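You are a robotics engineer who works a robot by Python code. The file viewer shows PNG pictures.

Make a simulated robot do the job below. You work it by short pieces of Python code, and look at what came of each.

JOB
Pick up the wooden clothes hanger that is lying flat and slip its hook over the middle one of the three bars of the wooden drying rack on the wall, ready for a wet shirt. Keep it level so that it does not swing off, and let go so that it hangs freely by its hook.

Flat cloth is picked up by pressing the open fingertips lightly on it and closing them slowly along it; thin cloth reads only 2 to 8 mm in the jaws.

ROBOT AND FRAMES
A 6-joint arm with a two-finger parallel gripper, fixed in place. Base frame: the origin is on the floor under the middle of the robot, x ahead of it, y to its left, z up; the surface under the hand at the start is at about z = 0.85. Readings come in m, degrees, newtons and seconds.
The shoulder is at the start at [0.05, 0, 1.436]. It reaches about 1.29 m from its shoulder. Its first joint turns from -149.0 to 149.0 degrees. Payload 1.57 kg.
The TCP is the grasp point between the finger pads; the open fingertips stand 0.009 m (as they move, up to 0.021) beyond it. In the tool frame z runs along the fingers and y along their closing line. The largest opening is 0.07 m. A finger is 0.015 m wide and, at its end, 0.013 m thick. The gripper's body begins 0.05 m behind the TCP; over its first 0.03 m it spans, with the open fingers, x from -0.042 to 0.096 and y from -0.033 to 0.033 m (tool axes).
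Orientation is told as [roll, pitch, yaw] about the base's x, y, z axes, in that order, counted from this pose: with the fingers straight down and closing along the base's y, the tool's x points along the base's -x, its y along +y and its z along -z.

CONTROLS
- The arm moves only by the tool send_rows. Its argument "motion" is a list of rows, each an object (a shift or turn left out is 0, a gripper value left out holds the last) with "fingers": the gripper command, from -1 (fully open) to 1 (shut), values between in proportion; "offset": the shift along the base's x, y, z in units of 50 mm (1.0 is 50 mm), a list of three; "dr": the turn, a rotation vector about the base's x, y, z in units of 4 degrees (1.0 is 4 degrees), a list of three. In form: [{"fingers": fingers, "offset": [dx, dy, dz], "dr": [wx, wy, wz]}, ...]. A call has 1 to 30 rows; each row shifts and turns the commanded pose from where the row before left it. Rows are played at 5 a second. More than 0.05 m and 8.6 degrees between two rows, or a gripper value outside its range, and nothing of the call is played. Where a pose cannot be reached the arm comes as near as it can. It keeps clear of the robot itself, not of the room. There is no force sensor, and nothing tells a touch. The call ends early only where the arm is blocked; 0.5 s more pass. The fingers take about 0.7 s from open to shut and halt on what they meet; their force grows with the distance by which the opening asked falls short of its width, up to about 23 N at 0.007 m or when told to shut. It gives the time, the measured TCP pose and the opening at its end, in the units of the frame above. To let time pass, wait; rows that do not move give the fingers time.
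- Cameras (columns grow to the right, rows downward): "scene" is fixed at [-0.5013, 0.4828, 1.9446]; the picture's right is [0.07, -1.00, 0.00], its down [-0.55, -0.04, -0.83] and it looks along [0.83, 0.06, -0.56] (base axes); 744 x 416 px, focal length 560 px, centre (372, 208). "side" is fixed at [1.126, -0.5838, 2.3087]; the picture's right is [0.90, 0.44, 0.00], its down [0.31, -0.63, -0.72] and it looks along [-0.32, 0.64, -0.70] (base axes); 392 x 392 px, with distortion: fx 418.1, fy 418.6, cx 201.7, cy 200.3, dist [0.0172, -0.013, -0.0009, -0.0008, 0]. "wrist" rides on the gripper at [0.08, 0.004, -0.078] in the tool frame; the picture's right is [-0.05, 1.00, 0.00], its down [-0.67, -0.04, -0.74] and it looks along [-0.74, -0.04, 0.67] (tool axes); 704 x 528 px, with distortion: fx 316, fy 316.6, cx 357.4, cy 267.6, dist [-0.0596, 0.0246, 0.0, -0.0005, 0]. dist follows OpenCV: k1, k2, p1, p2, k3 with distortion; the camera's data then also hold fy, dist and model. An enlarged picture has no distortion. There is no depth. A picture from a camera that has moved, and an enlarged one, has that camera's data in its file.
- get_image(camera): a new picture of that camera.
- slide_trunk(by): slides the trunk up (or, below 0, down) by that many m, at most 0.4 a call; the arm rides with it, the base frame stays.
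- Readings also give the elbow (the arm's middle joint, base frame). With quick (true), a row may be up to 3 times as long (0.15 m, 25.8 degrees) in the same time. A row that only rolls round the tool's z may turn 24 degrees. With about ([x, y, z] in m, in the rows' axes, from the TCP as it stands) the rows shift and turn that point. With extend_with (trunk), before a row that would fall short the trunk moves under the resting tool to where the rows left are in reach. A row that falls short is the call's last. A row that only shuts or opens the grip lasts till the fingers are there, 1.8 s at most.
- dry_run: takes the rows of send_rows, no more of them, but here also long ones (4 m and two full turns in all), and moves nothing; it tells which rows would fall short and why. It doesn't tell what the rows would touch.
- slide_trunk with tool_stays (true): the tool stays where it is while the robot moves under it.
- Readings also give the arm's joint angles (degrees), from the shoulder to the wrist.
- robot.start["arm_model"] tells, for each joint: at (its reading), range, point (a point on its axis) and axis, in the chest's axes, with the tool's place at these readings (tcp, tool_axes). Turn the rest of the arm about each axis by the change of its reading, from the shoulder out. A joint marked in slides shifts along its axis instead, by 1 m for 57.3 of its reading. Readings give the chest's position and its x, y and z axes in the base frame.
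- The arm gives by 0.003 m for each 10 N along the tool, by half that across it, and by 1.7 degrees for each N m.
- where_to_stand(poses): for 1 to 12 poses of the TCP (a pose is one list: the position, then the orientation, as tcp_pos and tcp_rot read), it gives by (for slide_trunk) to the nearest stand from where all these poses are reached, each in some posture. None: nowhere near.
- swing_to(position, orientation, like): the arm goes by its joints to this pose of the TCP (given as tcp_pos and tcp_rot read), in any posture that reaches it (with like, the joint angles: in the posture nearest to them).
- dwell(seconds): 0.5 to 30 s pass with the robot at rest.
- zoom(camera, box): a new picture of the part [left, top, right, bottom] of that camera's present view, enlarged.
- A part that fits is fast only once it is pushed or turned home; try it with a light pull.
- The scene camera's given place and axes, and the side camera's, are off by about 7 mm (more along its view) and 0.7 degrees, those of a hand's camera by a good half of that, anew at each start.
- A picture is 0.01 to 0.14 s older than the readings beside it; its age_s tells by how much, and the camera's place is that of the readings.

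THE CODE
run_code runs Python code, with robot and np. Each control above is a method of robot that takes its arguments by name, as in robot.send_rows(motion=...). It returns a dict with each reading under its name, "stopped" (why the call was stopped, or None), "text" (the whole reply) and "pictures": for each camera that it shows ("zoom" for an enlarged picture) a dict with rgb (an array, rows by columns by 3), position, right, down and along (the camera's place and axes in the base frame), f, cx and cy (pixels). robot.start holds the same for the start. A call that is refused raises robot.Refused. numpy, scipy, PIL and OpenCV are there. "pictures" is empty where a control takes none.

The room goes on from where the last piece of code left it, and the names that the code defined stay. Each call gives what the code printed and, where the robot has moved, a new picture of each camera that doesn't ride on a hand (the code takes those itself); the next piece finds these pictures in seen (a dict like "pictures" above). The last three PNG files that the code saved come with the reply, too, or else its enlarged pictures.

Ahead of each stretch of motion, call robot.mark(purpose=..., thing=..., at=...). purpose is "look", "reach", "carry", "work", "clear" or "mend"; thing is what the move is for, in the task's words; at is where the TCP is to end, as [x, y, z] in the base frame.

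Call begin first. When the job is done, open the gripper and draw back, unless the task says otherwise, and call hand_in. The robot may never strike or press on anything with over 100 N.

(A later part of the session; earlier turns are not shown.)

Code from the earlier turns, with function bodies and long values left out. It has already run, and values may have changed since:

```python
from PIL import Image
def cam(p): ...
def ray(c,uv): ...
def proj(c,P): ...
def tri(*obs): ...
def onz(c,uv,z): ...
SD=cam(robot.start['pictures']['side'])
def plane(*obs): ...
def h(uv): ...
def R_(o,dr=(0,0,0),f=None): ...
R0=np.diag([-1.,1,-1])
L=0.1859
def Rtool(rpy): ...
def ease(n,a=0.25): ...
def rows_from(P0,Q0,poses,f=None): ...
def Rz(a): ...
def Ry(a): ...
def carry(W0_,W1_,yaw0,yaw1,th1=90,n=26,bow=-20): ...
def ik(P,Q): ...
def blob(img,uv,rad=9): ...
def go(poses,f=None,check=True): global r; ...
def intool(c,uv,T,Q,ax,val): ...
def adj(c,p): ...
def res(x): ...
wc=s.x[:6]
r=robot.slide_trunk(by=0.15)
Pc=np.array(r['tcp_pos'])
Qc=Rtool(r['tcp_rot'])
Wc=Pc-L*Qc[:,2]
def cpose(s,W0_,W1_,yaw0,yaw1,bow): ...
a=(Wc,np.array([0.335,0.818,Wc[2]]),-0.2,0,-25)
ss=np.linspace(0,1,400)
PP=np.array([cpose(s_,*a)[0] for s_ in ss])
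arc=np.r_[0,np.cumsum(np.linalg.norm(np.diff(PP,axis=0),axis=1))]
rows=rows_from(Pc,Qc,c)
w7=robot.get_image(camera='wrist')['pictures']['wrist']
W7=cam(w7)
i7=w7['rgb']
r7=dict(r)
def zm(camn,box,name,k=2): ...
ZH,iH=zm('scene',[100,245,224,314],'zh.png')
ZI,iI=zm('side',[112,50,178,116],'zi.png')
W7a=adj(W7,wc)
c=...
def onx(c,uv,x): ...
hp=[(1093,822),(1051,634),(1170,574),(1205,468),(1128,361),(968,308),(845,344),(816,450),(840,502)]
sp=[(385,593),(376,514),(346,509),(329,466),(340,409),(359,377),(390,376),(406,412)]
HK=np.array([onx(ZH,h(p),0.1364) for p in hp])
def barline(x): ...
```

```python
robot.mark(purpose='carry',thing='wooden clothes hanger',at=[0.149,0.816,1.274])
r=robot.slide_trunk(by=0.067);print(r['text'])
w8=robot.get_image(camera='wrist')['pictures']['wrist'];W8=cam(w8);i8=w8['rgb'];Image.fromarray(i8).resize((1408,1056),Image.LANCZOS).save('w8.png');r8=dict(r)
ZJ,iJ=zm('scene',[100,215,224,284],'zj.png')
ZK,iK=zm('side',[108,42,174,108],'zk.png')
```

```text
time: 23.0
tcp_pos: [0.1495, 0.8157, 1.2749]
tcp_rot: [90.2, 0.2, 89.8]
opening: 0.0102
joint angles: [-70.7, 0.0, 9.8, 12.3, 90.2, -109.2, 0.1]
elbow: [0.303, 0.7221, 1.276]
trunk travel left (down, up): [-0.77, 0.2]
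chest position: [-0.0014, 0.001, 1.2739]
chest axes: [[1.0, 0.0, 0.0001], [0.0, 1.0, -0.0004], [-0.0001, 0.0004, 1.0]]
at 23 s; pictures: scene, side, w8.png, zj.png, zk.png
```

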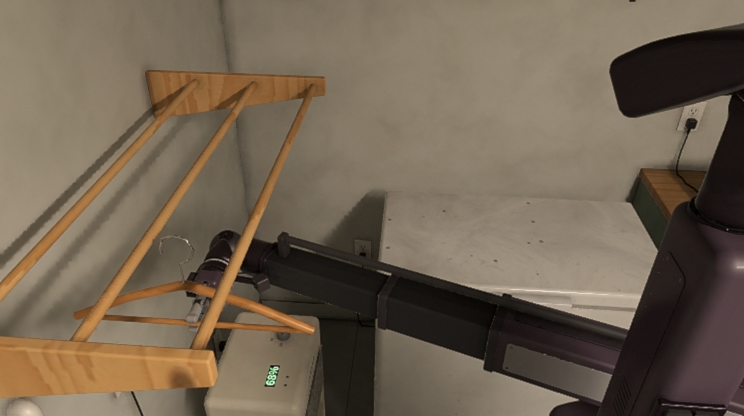

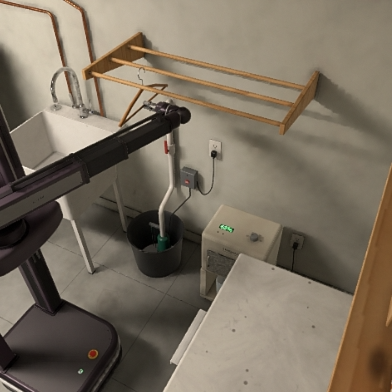

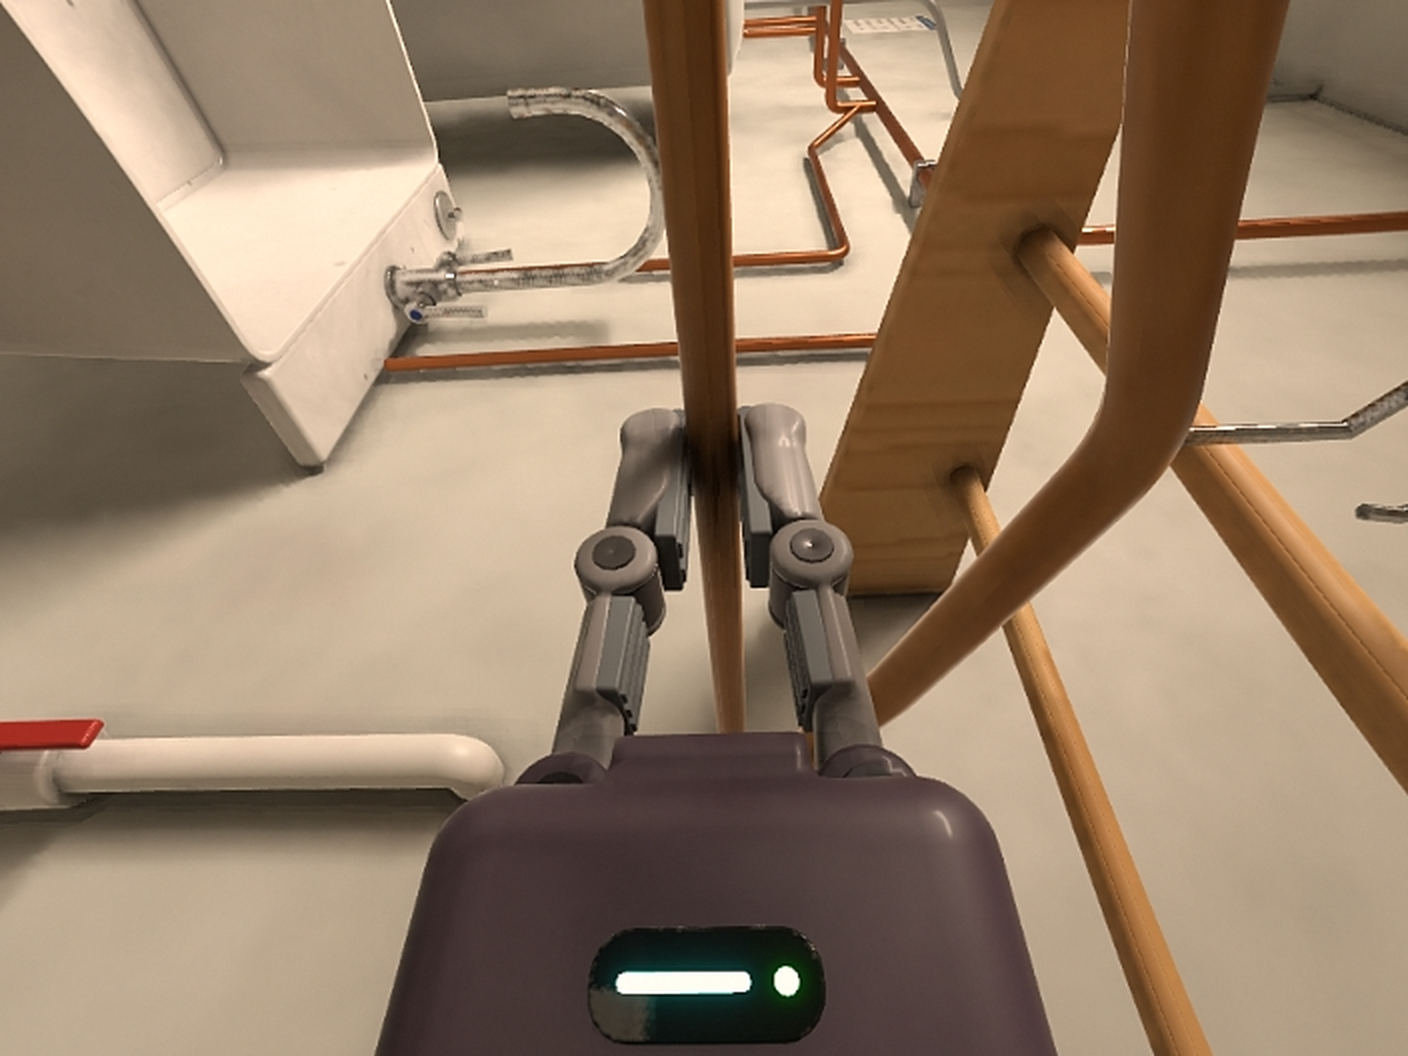

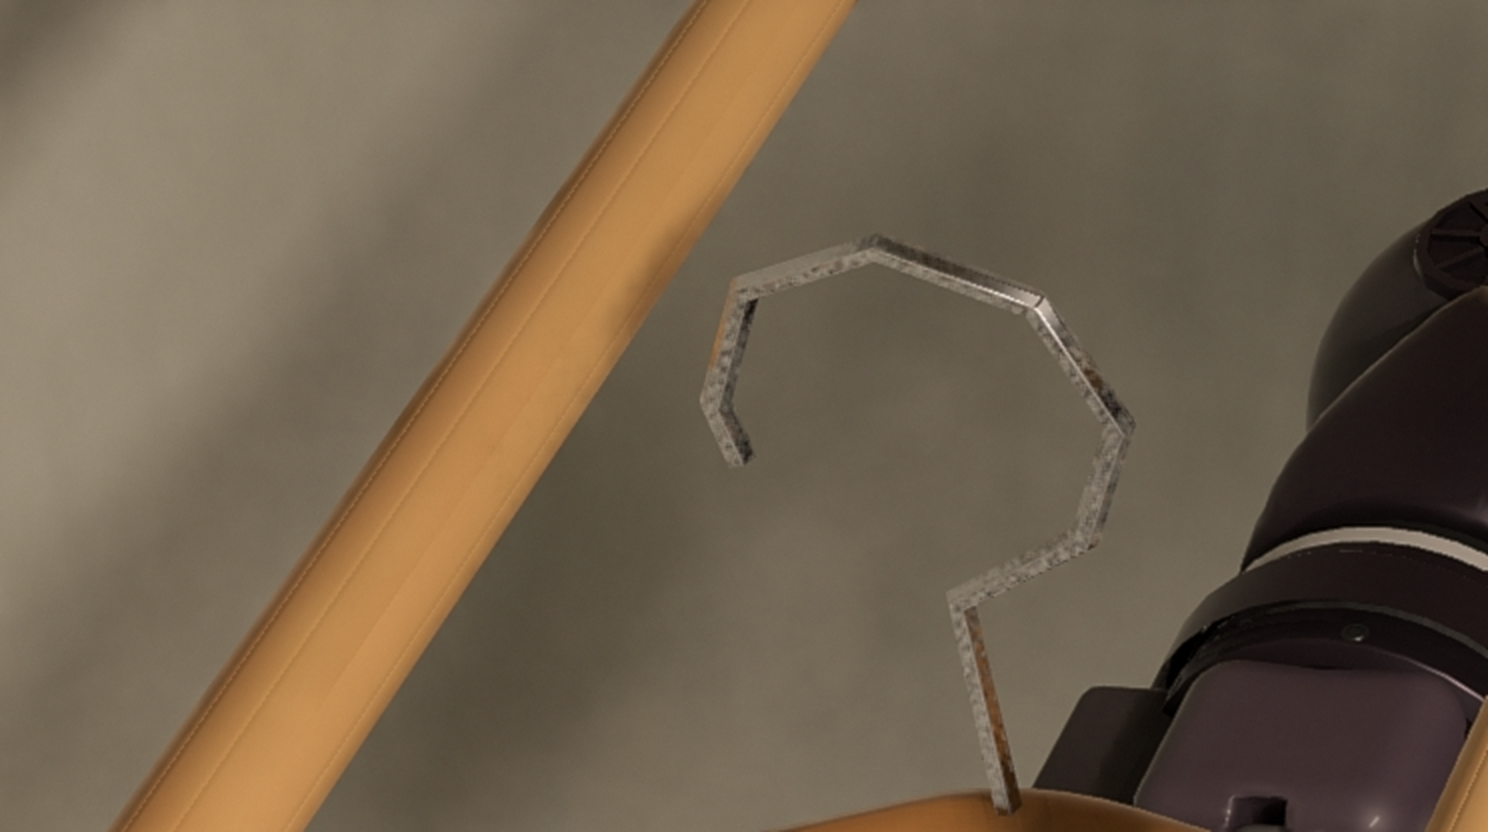

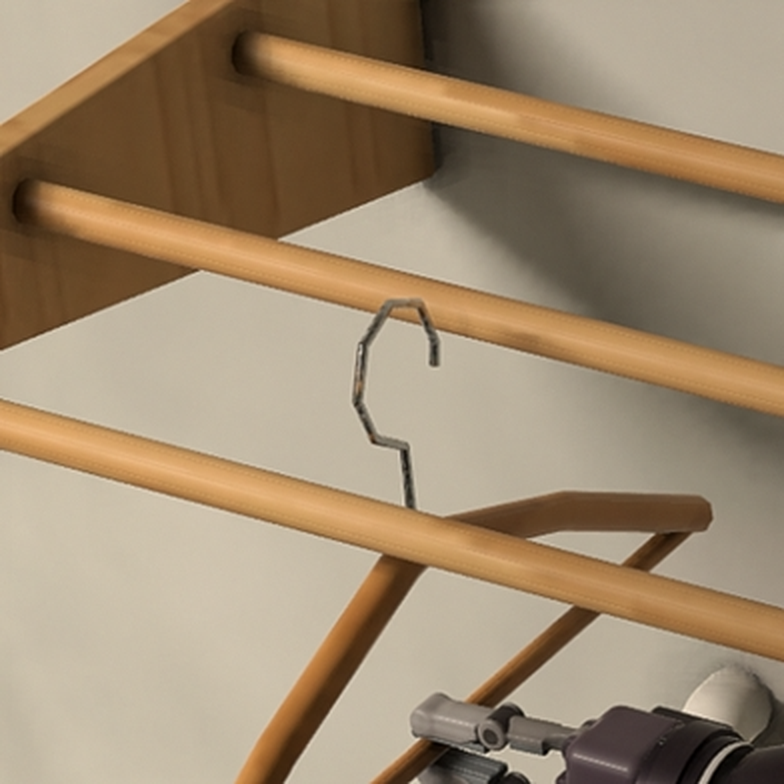

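```python
hp=[(1006,810),(961,602),(1086,537),(1121,424),(1037,304),(874,247),(742,289),(714,404),(740,460)]
sp=[None,(405,446),(375,440),(357,401),(363,345),(388,303),(419,304),(435,342),(434,365)]
TH=np.array([tri((ZJ,h(a_)),(ZK,h(b_)))[0] for a_,b_ in zip(hp[1:],sp[1:])]);print(TH)
def midplane(c,e0,e1):
    n0=plane(*[(c,h(p)) for p in e0])[0];n1=plane(*[(c,h(p)) for p in e1])[0];n1*=np.sign(n0@n1);n=n0+n1;n/=np.linalg.norm(n);return n,np.arcsin(np.linalg.norm(n0-n1)/2)
T8=np.array(r8['tcp_pos']);Q8=Rtool(r8['tcp_rot'])
xh=TH[:,0].mean()
for Wv in (W8,adj(W8,wc)):
    A=[];b=[]
    for c,e0,e1,bend,tip,x in [(ZJ,[(696,0),(110,831)],[(858,0),(303,831)],hp[1],hp[8],xh),(ZK,[(40,180),(783,359)],[(30,228),(783,412)],sp[1],sp[8],xh),(Wv,[(1030,277),(1172,470),(1407,795)],[(1057,233),(1204,405),(1407,643)],(1350,431),(1362,512),T8[0]-0.0125)]:
        n,al=midplane(c,e0,e1)
        ref=(onx(c,h(bend),x)+onx(c,h(tip),x))/2
        A.append(n[1:]);b.append(n@(c['position']-ref));print(n,ref,b[-1],'dist from width',0.0087/np.sin(al),np.linalg.norm((ref-c['position'])[1:]))
    A=np.array(A);b=np.array(b);sol=np.linalg.lstsq(A,b,rcond=None)[0]
    print('bar rel. to mouth centre',sol,A@sol-b,'fixed only',np.linalg.solve(A[:2],b[:2]))
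```

```text
[[0.1392 0.822  1.3977]
 [0.1392 0.8035 1.4092]
 [0.1388 0.7955 1.4282]
 [0.1389 0.8029 1.4465]
 [0.1387 0.8217 1.4543]
 [0.1395 0.8402 1.446 ]
 [0.1397 0.8478 1.4276]
 [0.1393 0.8462 1.4191]]
[0.0084 0.7926 0.6096] [0.1391 0.8337 1.4078] 0.04376989079406114 dist from width 0.6299357653394217 0.6412927444578813
[-0.001   0.5161  0.8565] [0.1391 0.8349 1.4087] 0.03768296589401463 dist from width 1.6575544930442596 1.680117625192412
[-0.      0.7334 -0.6798] [0.137  0.8261 1.4021] 0.018295417670007013 dist from width 0.2057104101572877 0.15159077297286047
bar rel. to mouth centre [0.0417 0.0183] [ 0.0005 -0.0005 -0.0002] fixed only [0.0399 0.02  ]
[0.0084 0.7926 0.6096] [0.1391 0.8337 1.4078] 0.04376989079406114 dist from width 0.6299357653394217 0.6412927444578813
[-0.001   0.5161  0.8565] [0.1391 0.8349 1.4087] 0.03768296589401463 dist from width 1.6575544930442596 1.680117625192412
[ 0.0018  0.7359 -0.6771] [0.137  0.8235 1.4021] 0.018552649860494964 dist from width 0.20571042011872465 0.1545321560934648
bar rel. to mouth centre [0.0418 0.0183] [ 0.0005 -0.0005 -0.0002] fixed only [0.0399 0.02  ]
at 23 s; pictures: none, as the robot has not moved
```

```python
from scipy.interpolate import CubicSpline
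from scipy.optimize import brentq
wp=np.array([(0.0536,0.0292),(0.049,0.016),(0.040,0.005),(0.029,0.001),(0.020,0.0035),(0.0121,0.0107),(0.0045,0.020),(0,0.0292)])
t=np.r_[0,np.cumsum(np.linalg.norm(np.diff(wp,axis=0),axis=1))];cs=CubicSpline(t/t[-1],wp)
path=cs(ease(16,0.15))
out=np.vstack([[0,-0.033],TH[:,1:]-TH[0,1:]])
def clr(p):
    d=[]
    for a_,b_ in zip(out[:-1],out[1:]):
        k=np.clip((p-a_)@(b_-a_)/((b_-a_)@(b_-a_)),0,1);d.append(np.linalg.norm(p-a_-k*(b_-a_)))
    return min(d)-0.0087-0.0018
print('least clearance',min(clr(p) for p in cs(np.linspace(0,1,200))))
Wc=T8-L*Q8[:,2];ps=[]
for s_,u_ in path:
    th=brentq(lambda a:(L+0.0125)*np.sin(a)+(0.122+u_)*np.cos(a)-(0.122+0.0292),-0.3,0.4)
    Qn=Ry(np.degrees(th))@Q8;ps.append((Wc+[0,0.0536-s_,0]+L*Qn[:,2],Qn))
print(np.array([p[0] for p in ps])[::3])
robot.mark(purpose='carry',thing='wooden clothes hanger',at=[float(x) for x in ps[-1][0]])
ok=go(ps)
w9=robot.get_image(camera='wrist')['pictures']['wrist'];W9=cam(w9);i9=w9['rgb'];Image.fromarray(i9).resize((1408,1056),Image.LANCZOS).save('w9.png');r9=dict(r)
ZL,iL=zm('scene',[80,215,204,284],'zl.png')
ZM,iM=zm('side',[112,36,178,102],'zm.png')
```

```text
least clearance 0.0056214903236034945
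[[0.1495 0.816  1.276 ]
 [0.1502 0.8218 1.2902]
 [0.1515 0.8355 1.3018]
 [0.151  0.8524 1.2977]
 [0.1498 0.8644 1.2843]
 [0.1495 0.8693 1.2749]]
time: 26.5
tcp_pos: [0.1502, 0.8708, 1.2751]
tcp_rot: [90.1, 0.0, 90.0]
opening: 0.0102
joint angles: [-71.8, 0.0, 11.3, 13.7, 90.2, -108.3, 0.1]
elbow: [0.3058, 0.7761, 1.2733]
joints allow a turn about the tool's z of: [170.0, -170.0]
trunk travel left (down, up): [-0.77, 0.2]
chest position: [-0.0015, 0.0006, 1.2742]
chest axes: [[1.0, 0.0, 0.0002], [0.0, 1.0, -0.0001], [-0.0002, 0.0001, 1.0]]
at 27 s; pictures: scene, side, w9.png, zl.png, zm.png
```

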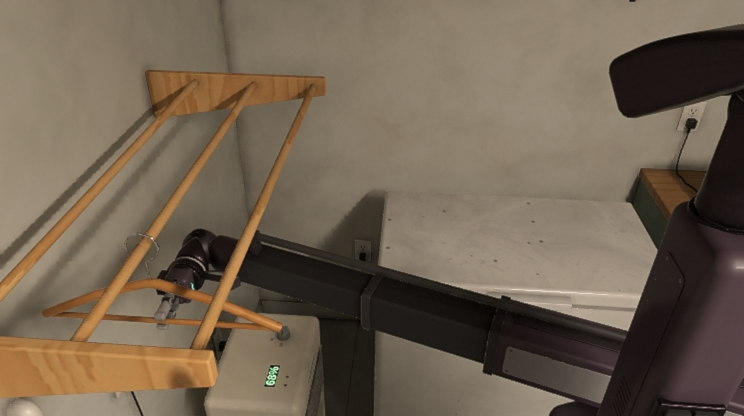

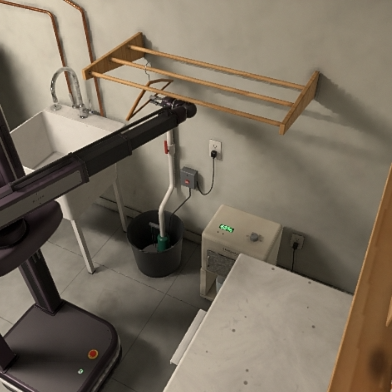

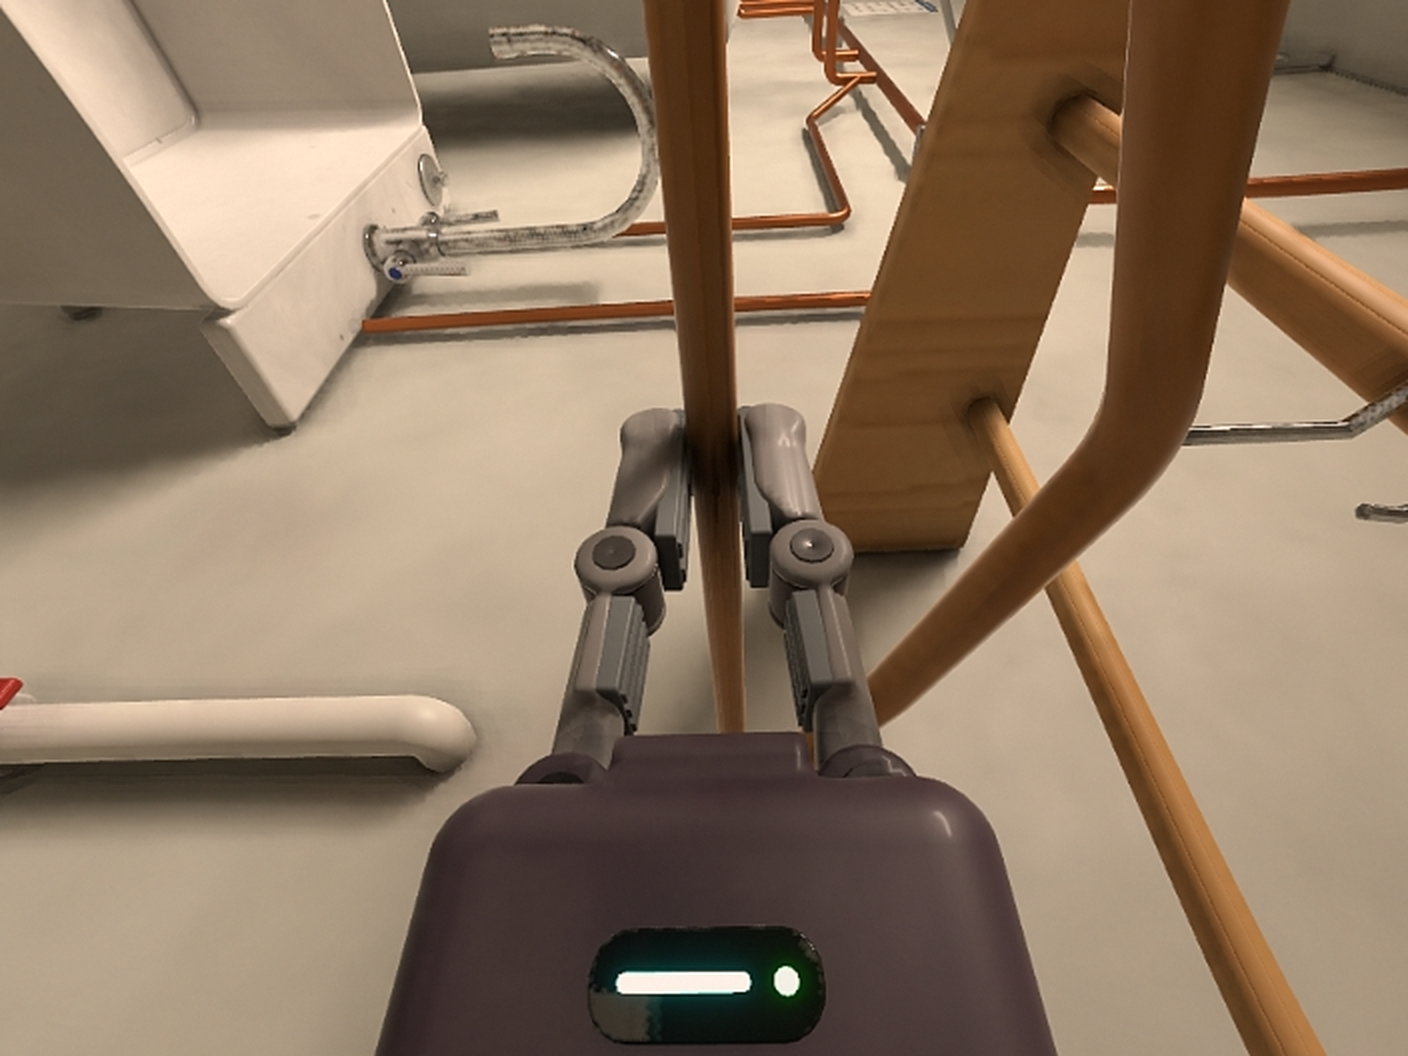

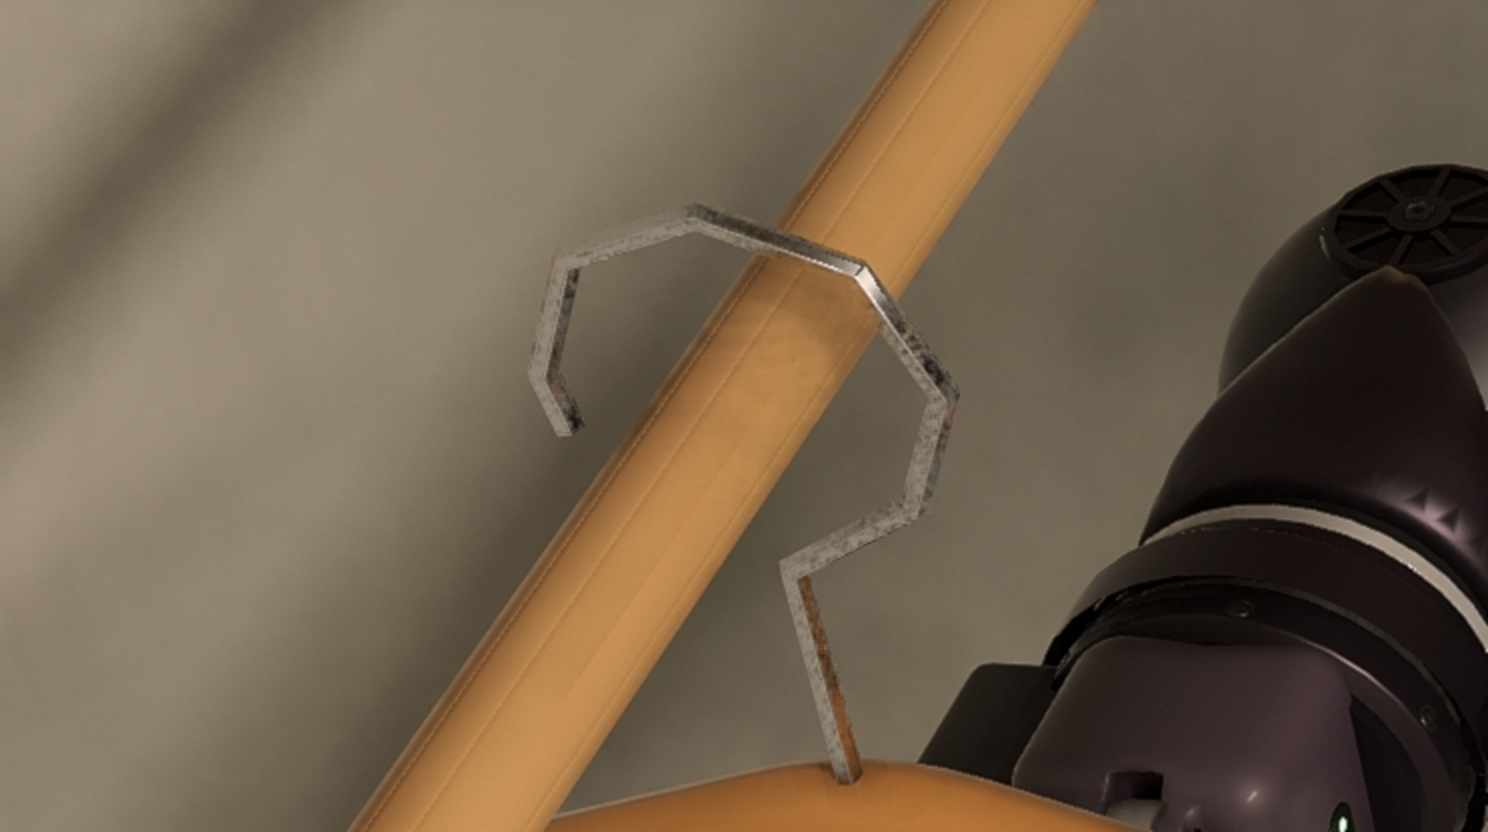

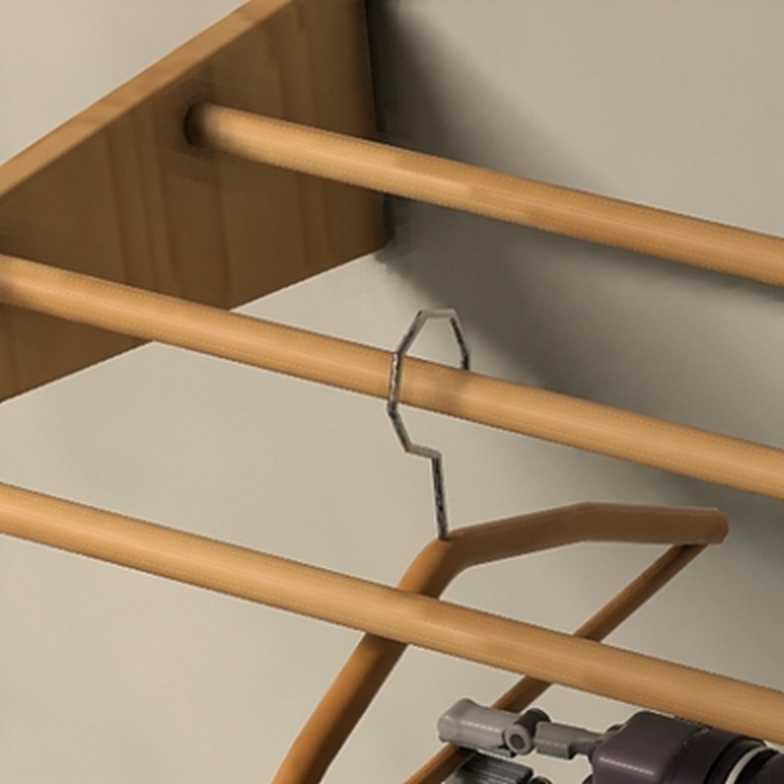

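```python
top=tri((ZL,h((694,218))),(ZM,h((422,314))))[0];print('hook top',top,'bar',barline(top[0])[0])
robot.mark(purpose='carry',thing='wooden clothes hanger',at=[0.150,0.871,1.259])
r=robot.slide_trunk(by=-0.0155);print(r['text'])
w10=robot.get_image(camera='wrist')['pictures']['wrist'];Image.fromarray(w10['rgb']).save('w10.png')
ZN,iN=zm('scene',[80,215,204,284],'zn.png')
ZO,iO=zm('side',[112,36,178,102],'zo.png')
```

```text
hook top [0.1407 0.8754 1.4545] bar [0.1407 0.8725 1.4289]
time: 27.4
tcp_pos: [0.1498, 0.8691, 1.2591]
tcp_rot: [89.8, 0.1, 90.1]
opening: 0.0102
joint angles: [-71.8, 0.0, 11.3, 13.7, 90.0, -108.3, 0.1]
elbow: [0.3027, 0.7761, 1.2614]
trunk travel left (down, up): [-0.755, 0.215]
chest position: [-0.0004, -0.0003, 1.2605]
chest axes: [[1.0, 0.0, 0.0002], [0.0, 1.0, 0.0], [-0.0002, 0.0, 1.0]]
at 27 s; pictures: scene, side, w10.png, zn.png, zo.png
```

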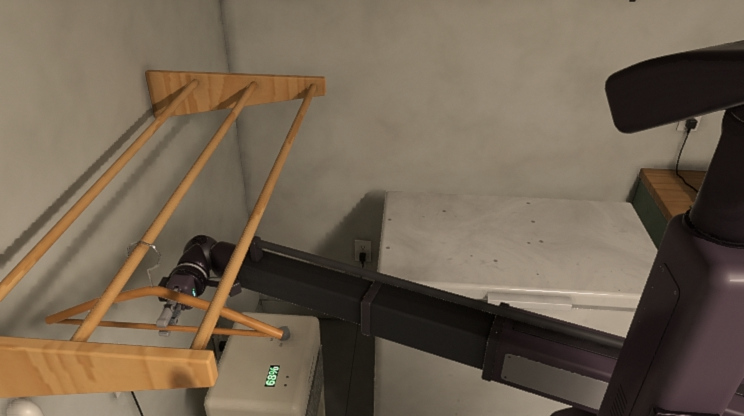

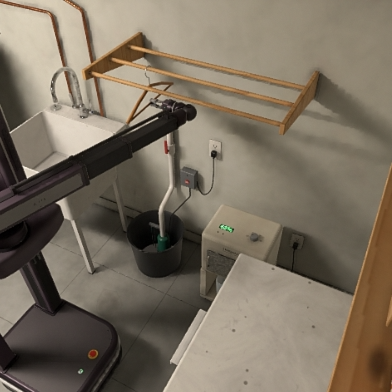

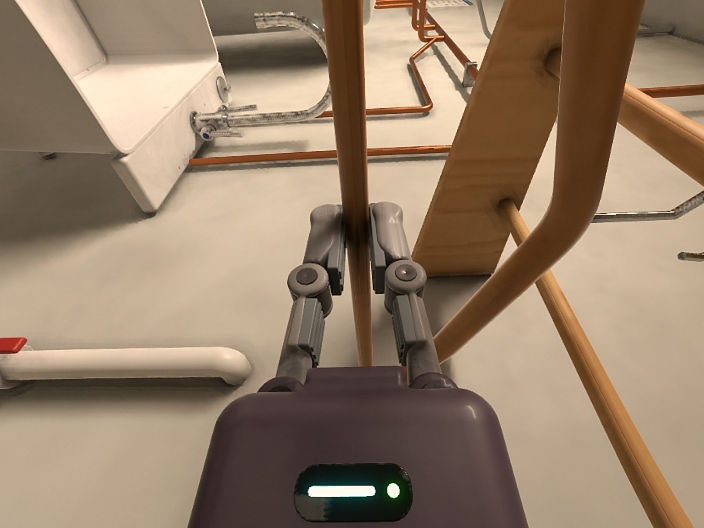

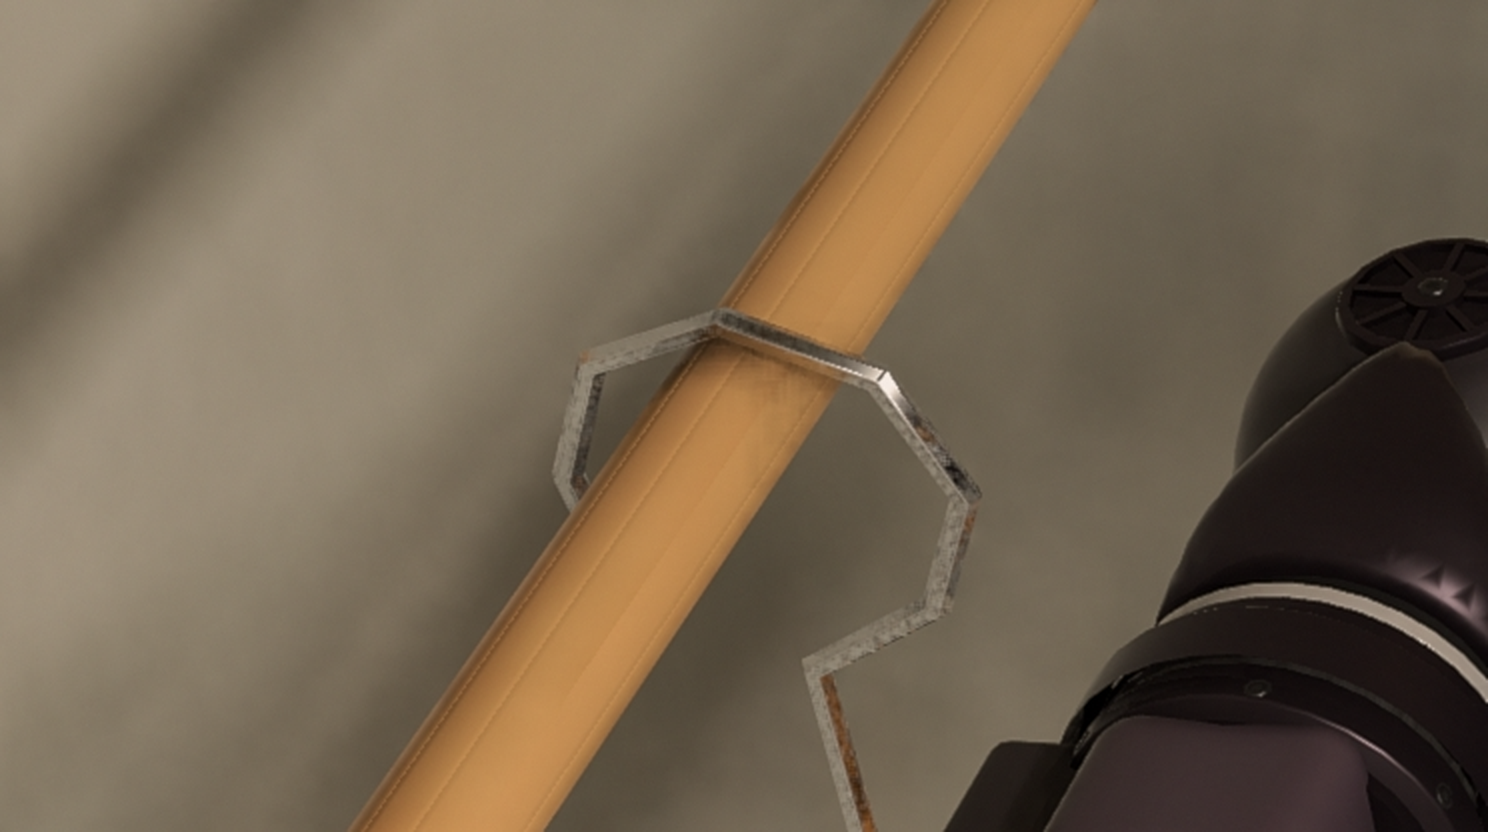

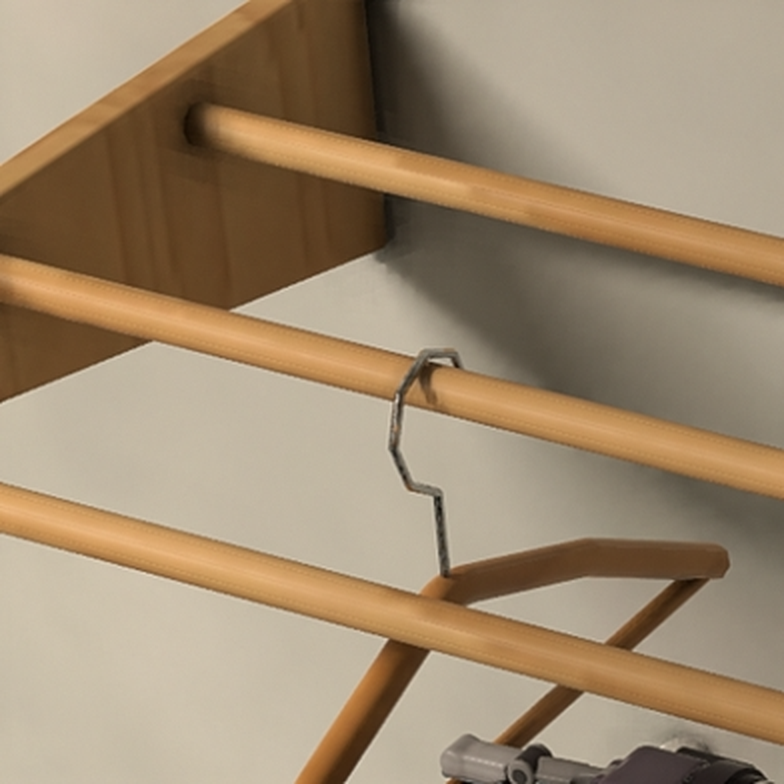

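```python
Pc=np.array(r['tcp_pos']);Qc=Rtool(r['tcp_rot']);Wc=Pc-L*Qc[:,2]
ps=[(Pc,Qc)]*4;f=[0.6,0.35,0.0,-0.3]
for s_ in ease(14,0.35):
    k=max(0,(s_-0.2)/0.8)**2
    Qn=Rz(-25*k)@Qc;ps.append((Wc+[0.16*s_,-0.08*k,0]+L*Qn[:,2],Qn));f.append(max(-1,-0.4-2.5*s_))
print(np.array([ik(*p)[3] for p in ps]).max(),ps[-1][0])
robot.mark(purpose='clear',thing='wooden clothes hanger',at=[float(x) for x in ps[-1][0]])
ok=go(ps,f=f)
w11=robot.get_image(camera='wrist')['pictures']['wrist'];Image.fromarray(w11['rgb']).save('w11.png')
ZP,iP=zm('scene',[30,205,310,361],'zp.png')
ZQ,iQ=zm('side',[95,35,205,145],'zq.png')
```

```text
110.68217626277591 [0.3271 0.8677 1.2591]
time: 32.3
tcp_pos: [0.3278, 0.8683, 1.258]
tcp_rot: [90.2, 0.1, 65.0]
opening: 0.07
joint angles: [-60.5, 0.0, 11.1, 13.4, 90.2, -94.5, 0.0]
elbow: [0.4477, 0.701, 1.2572]
joints allow a turn about the tool's z of: [170.0, -170.0]
trunk travel left (down, up): [-0.755, 0.215]
chest position: [0.0001, -0.0, 1.2581]
chest axes: [[1.0, 0.0, 0.0002], [0.0, 1.0, -0.0001], [-0.0002, 0.0001, 1.0]]
at 32 s; pictures: scene, side, w11.png, zp.png, zq.png
```

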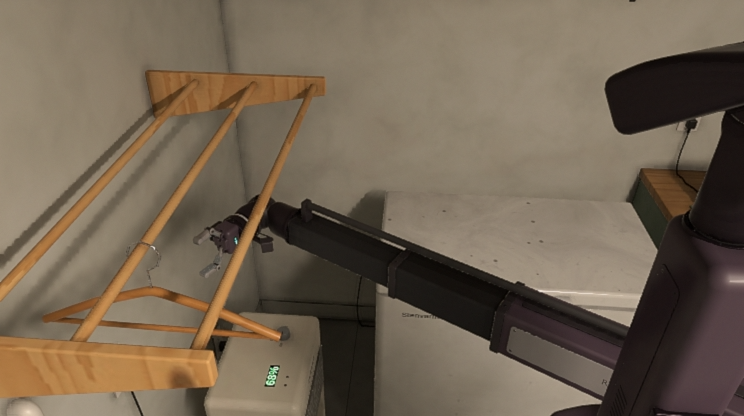

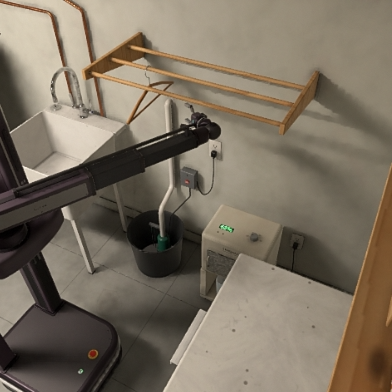

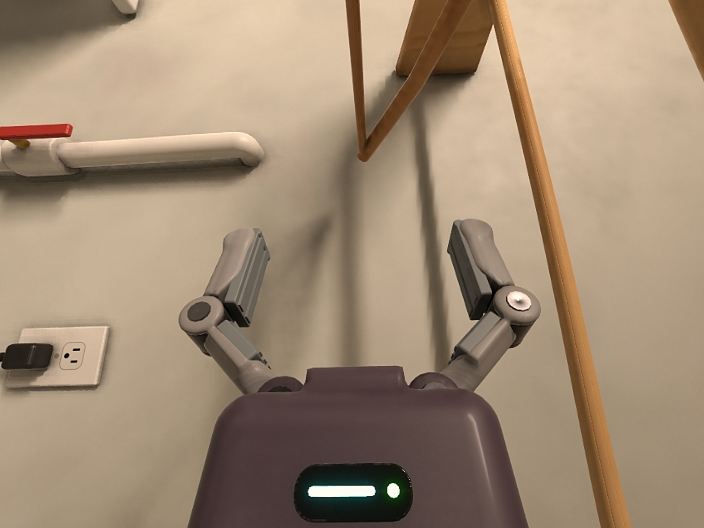

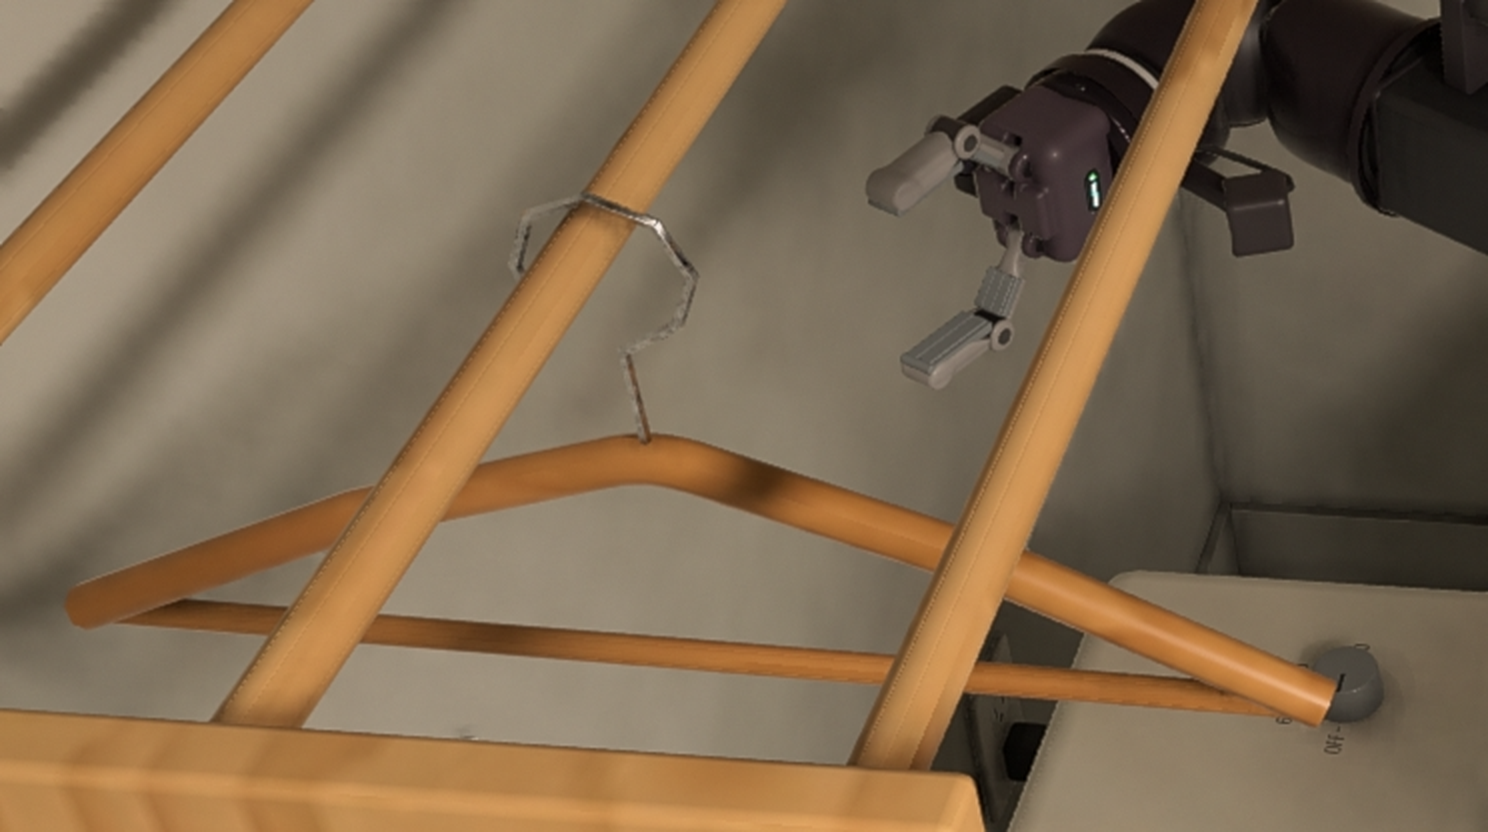

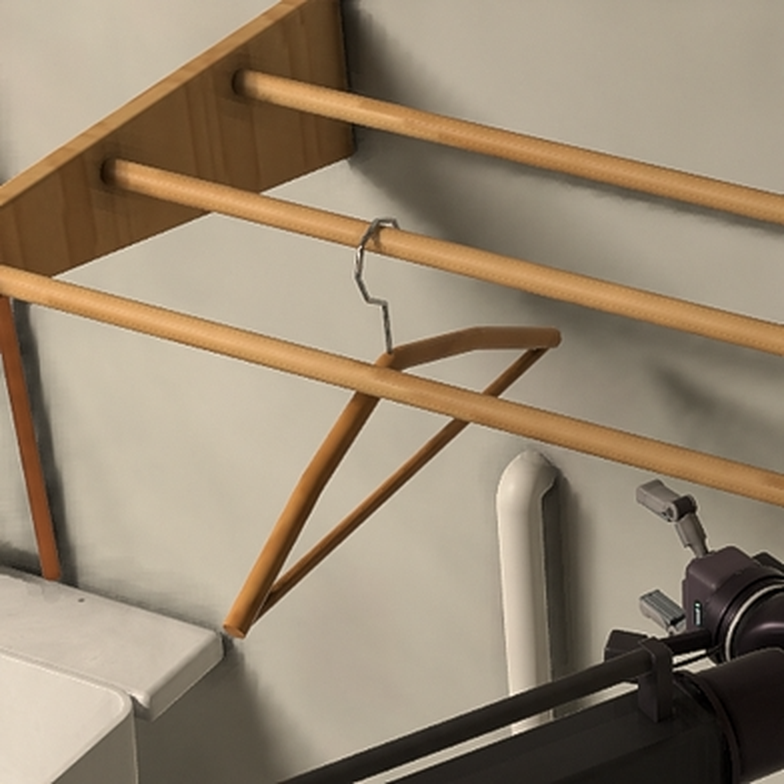

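```python
robot.dwell(seconds=4)
fr=[]
for i in range(4):
    z=robot.zoom(camera='scene',box=[30,205,310,361])['pictures']['zoom']['rgb'].astype(float)
    m=((z[...,0]-z[...,2])>55)[325:375,600:690];yy,xx=np.nonzero(m);print(xx.mean().round(2),yy.mean().round(2),xx.max())
    if i<3: robot.dwell(seconds=0.5)
ZP,iP=zm('scene',[30,205,310,361],'zp.png')
ZQ,iQ=zm('side',[95,35,205,145],'zq.png')
print(tri((ZP,h((75,608))),(ZQ,h((557,337)))),tri((ZP,h((1330,700))),(ZQ,h((234,631)))))
```

```text
30.83 18.05 67
30.87 18.04 67
30.85 18.03 67
30.84 18.04 67
(array([0.143 , 1.0851, 1.2591]), [0.0010493089880093032, 0.0010493089880091978]) (array([0.1376, 0.6795, 1.2541]), [0.00018157917748525153, 0.00018157917748518493])
at 38 s; pictures: scene, side, zp.png, zq.png
```

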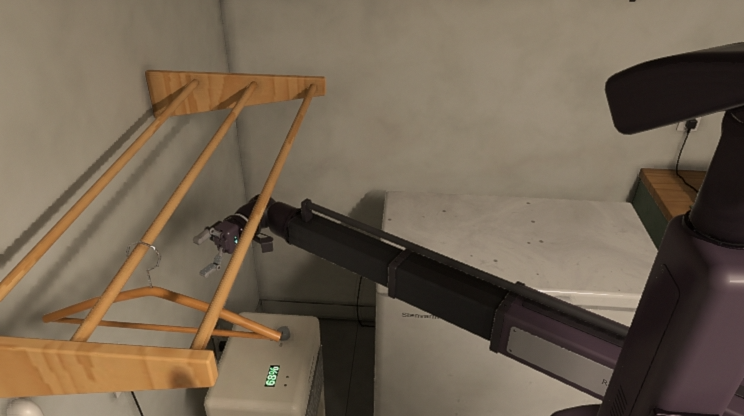

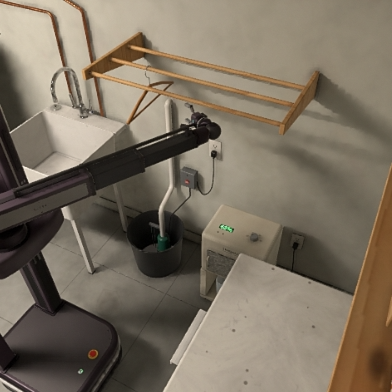

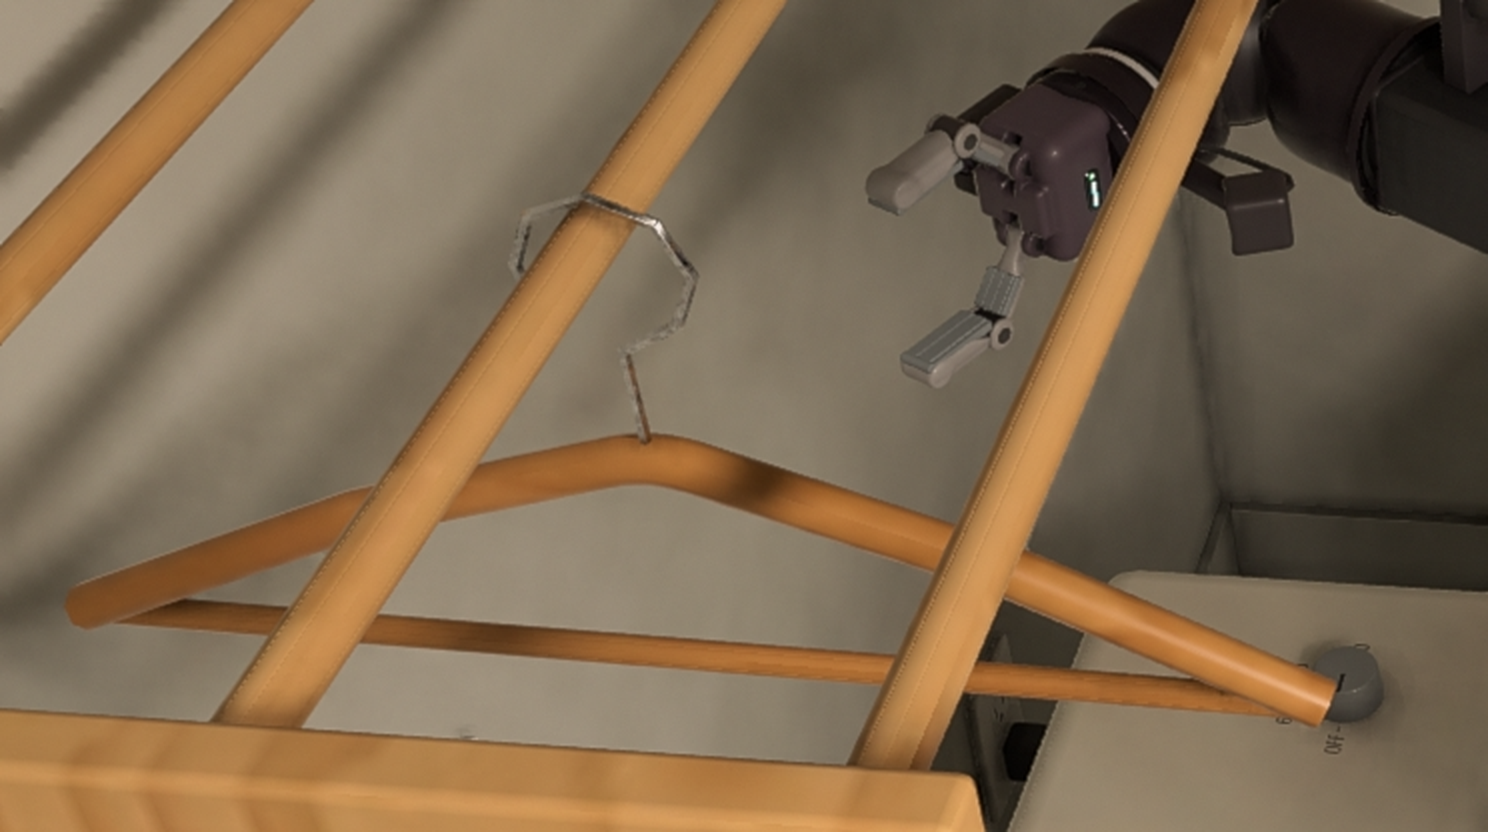

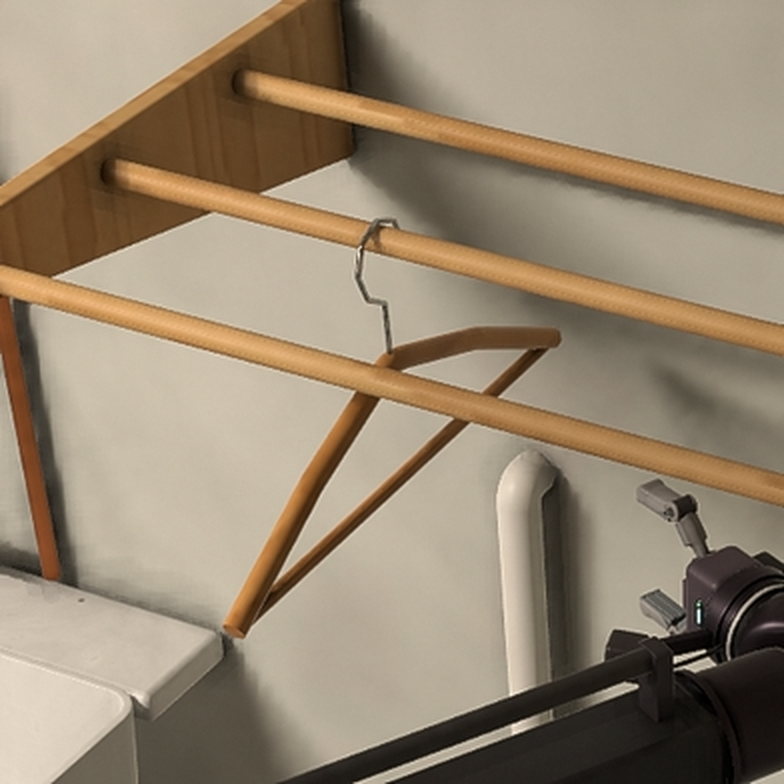

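Request:
hand_in()

```text
Handed in.
```

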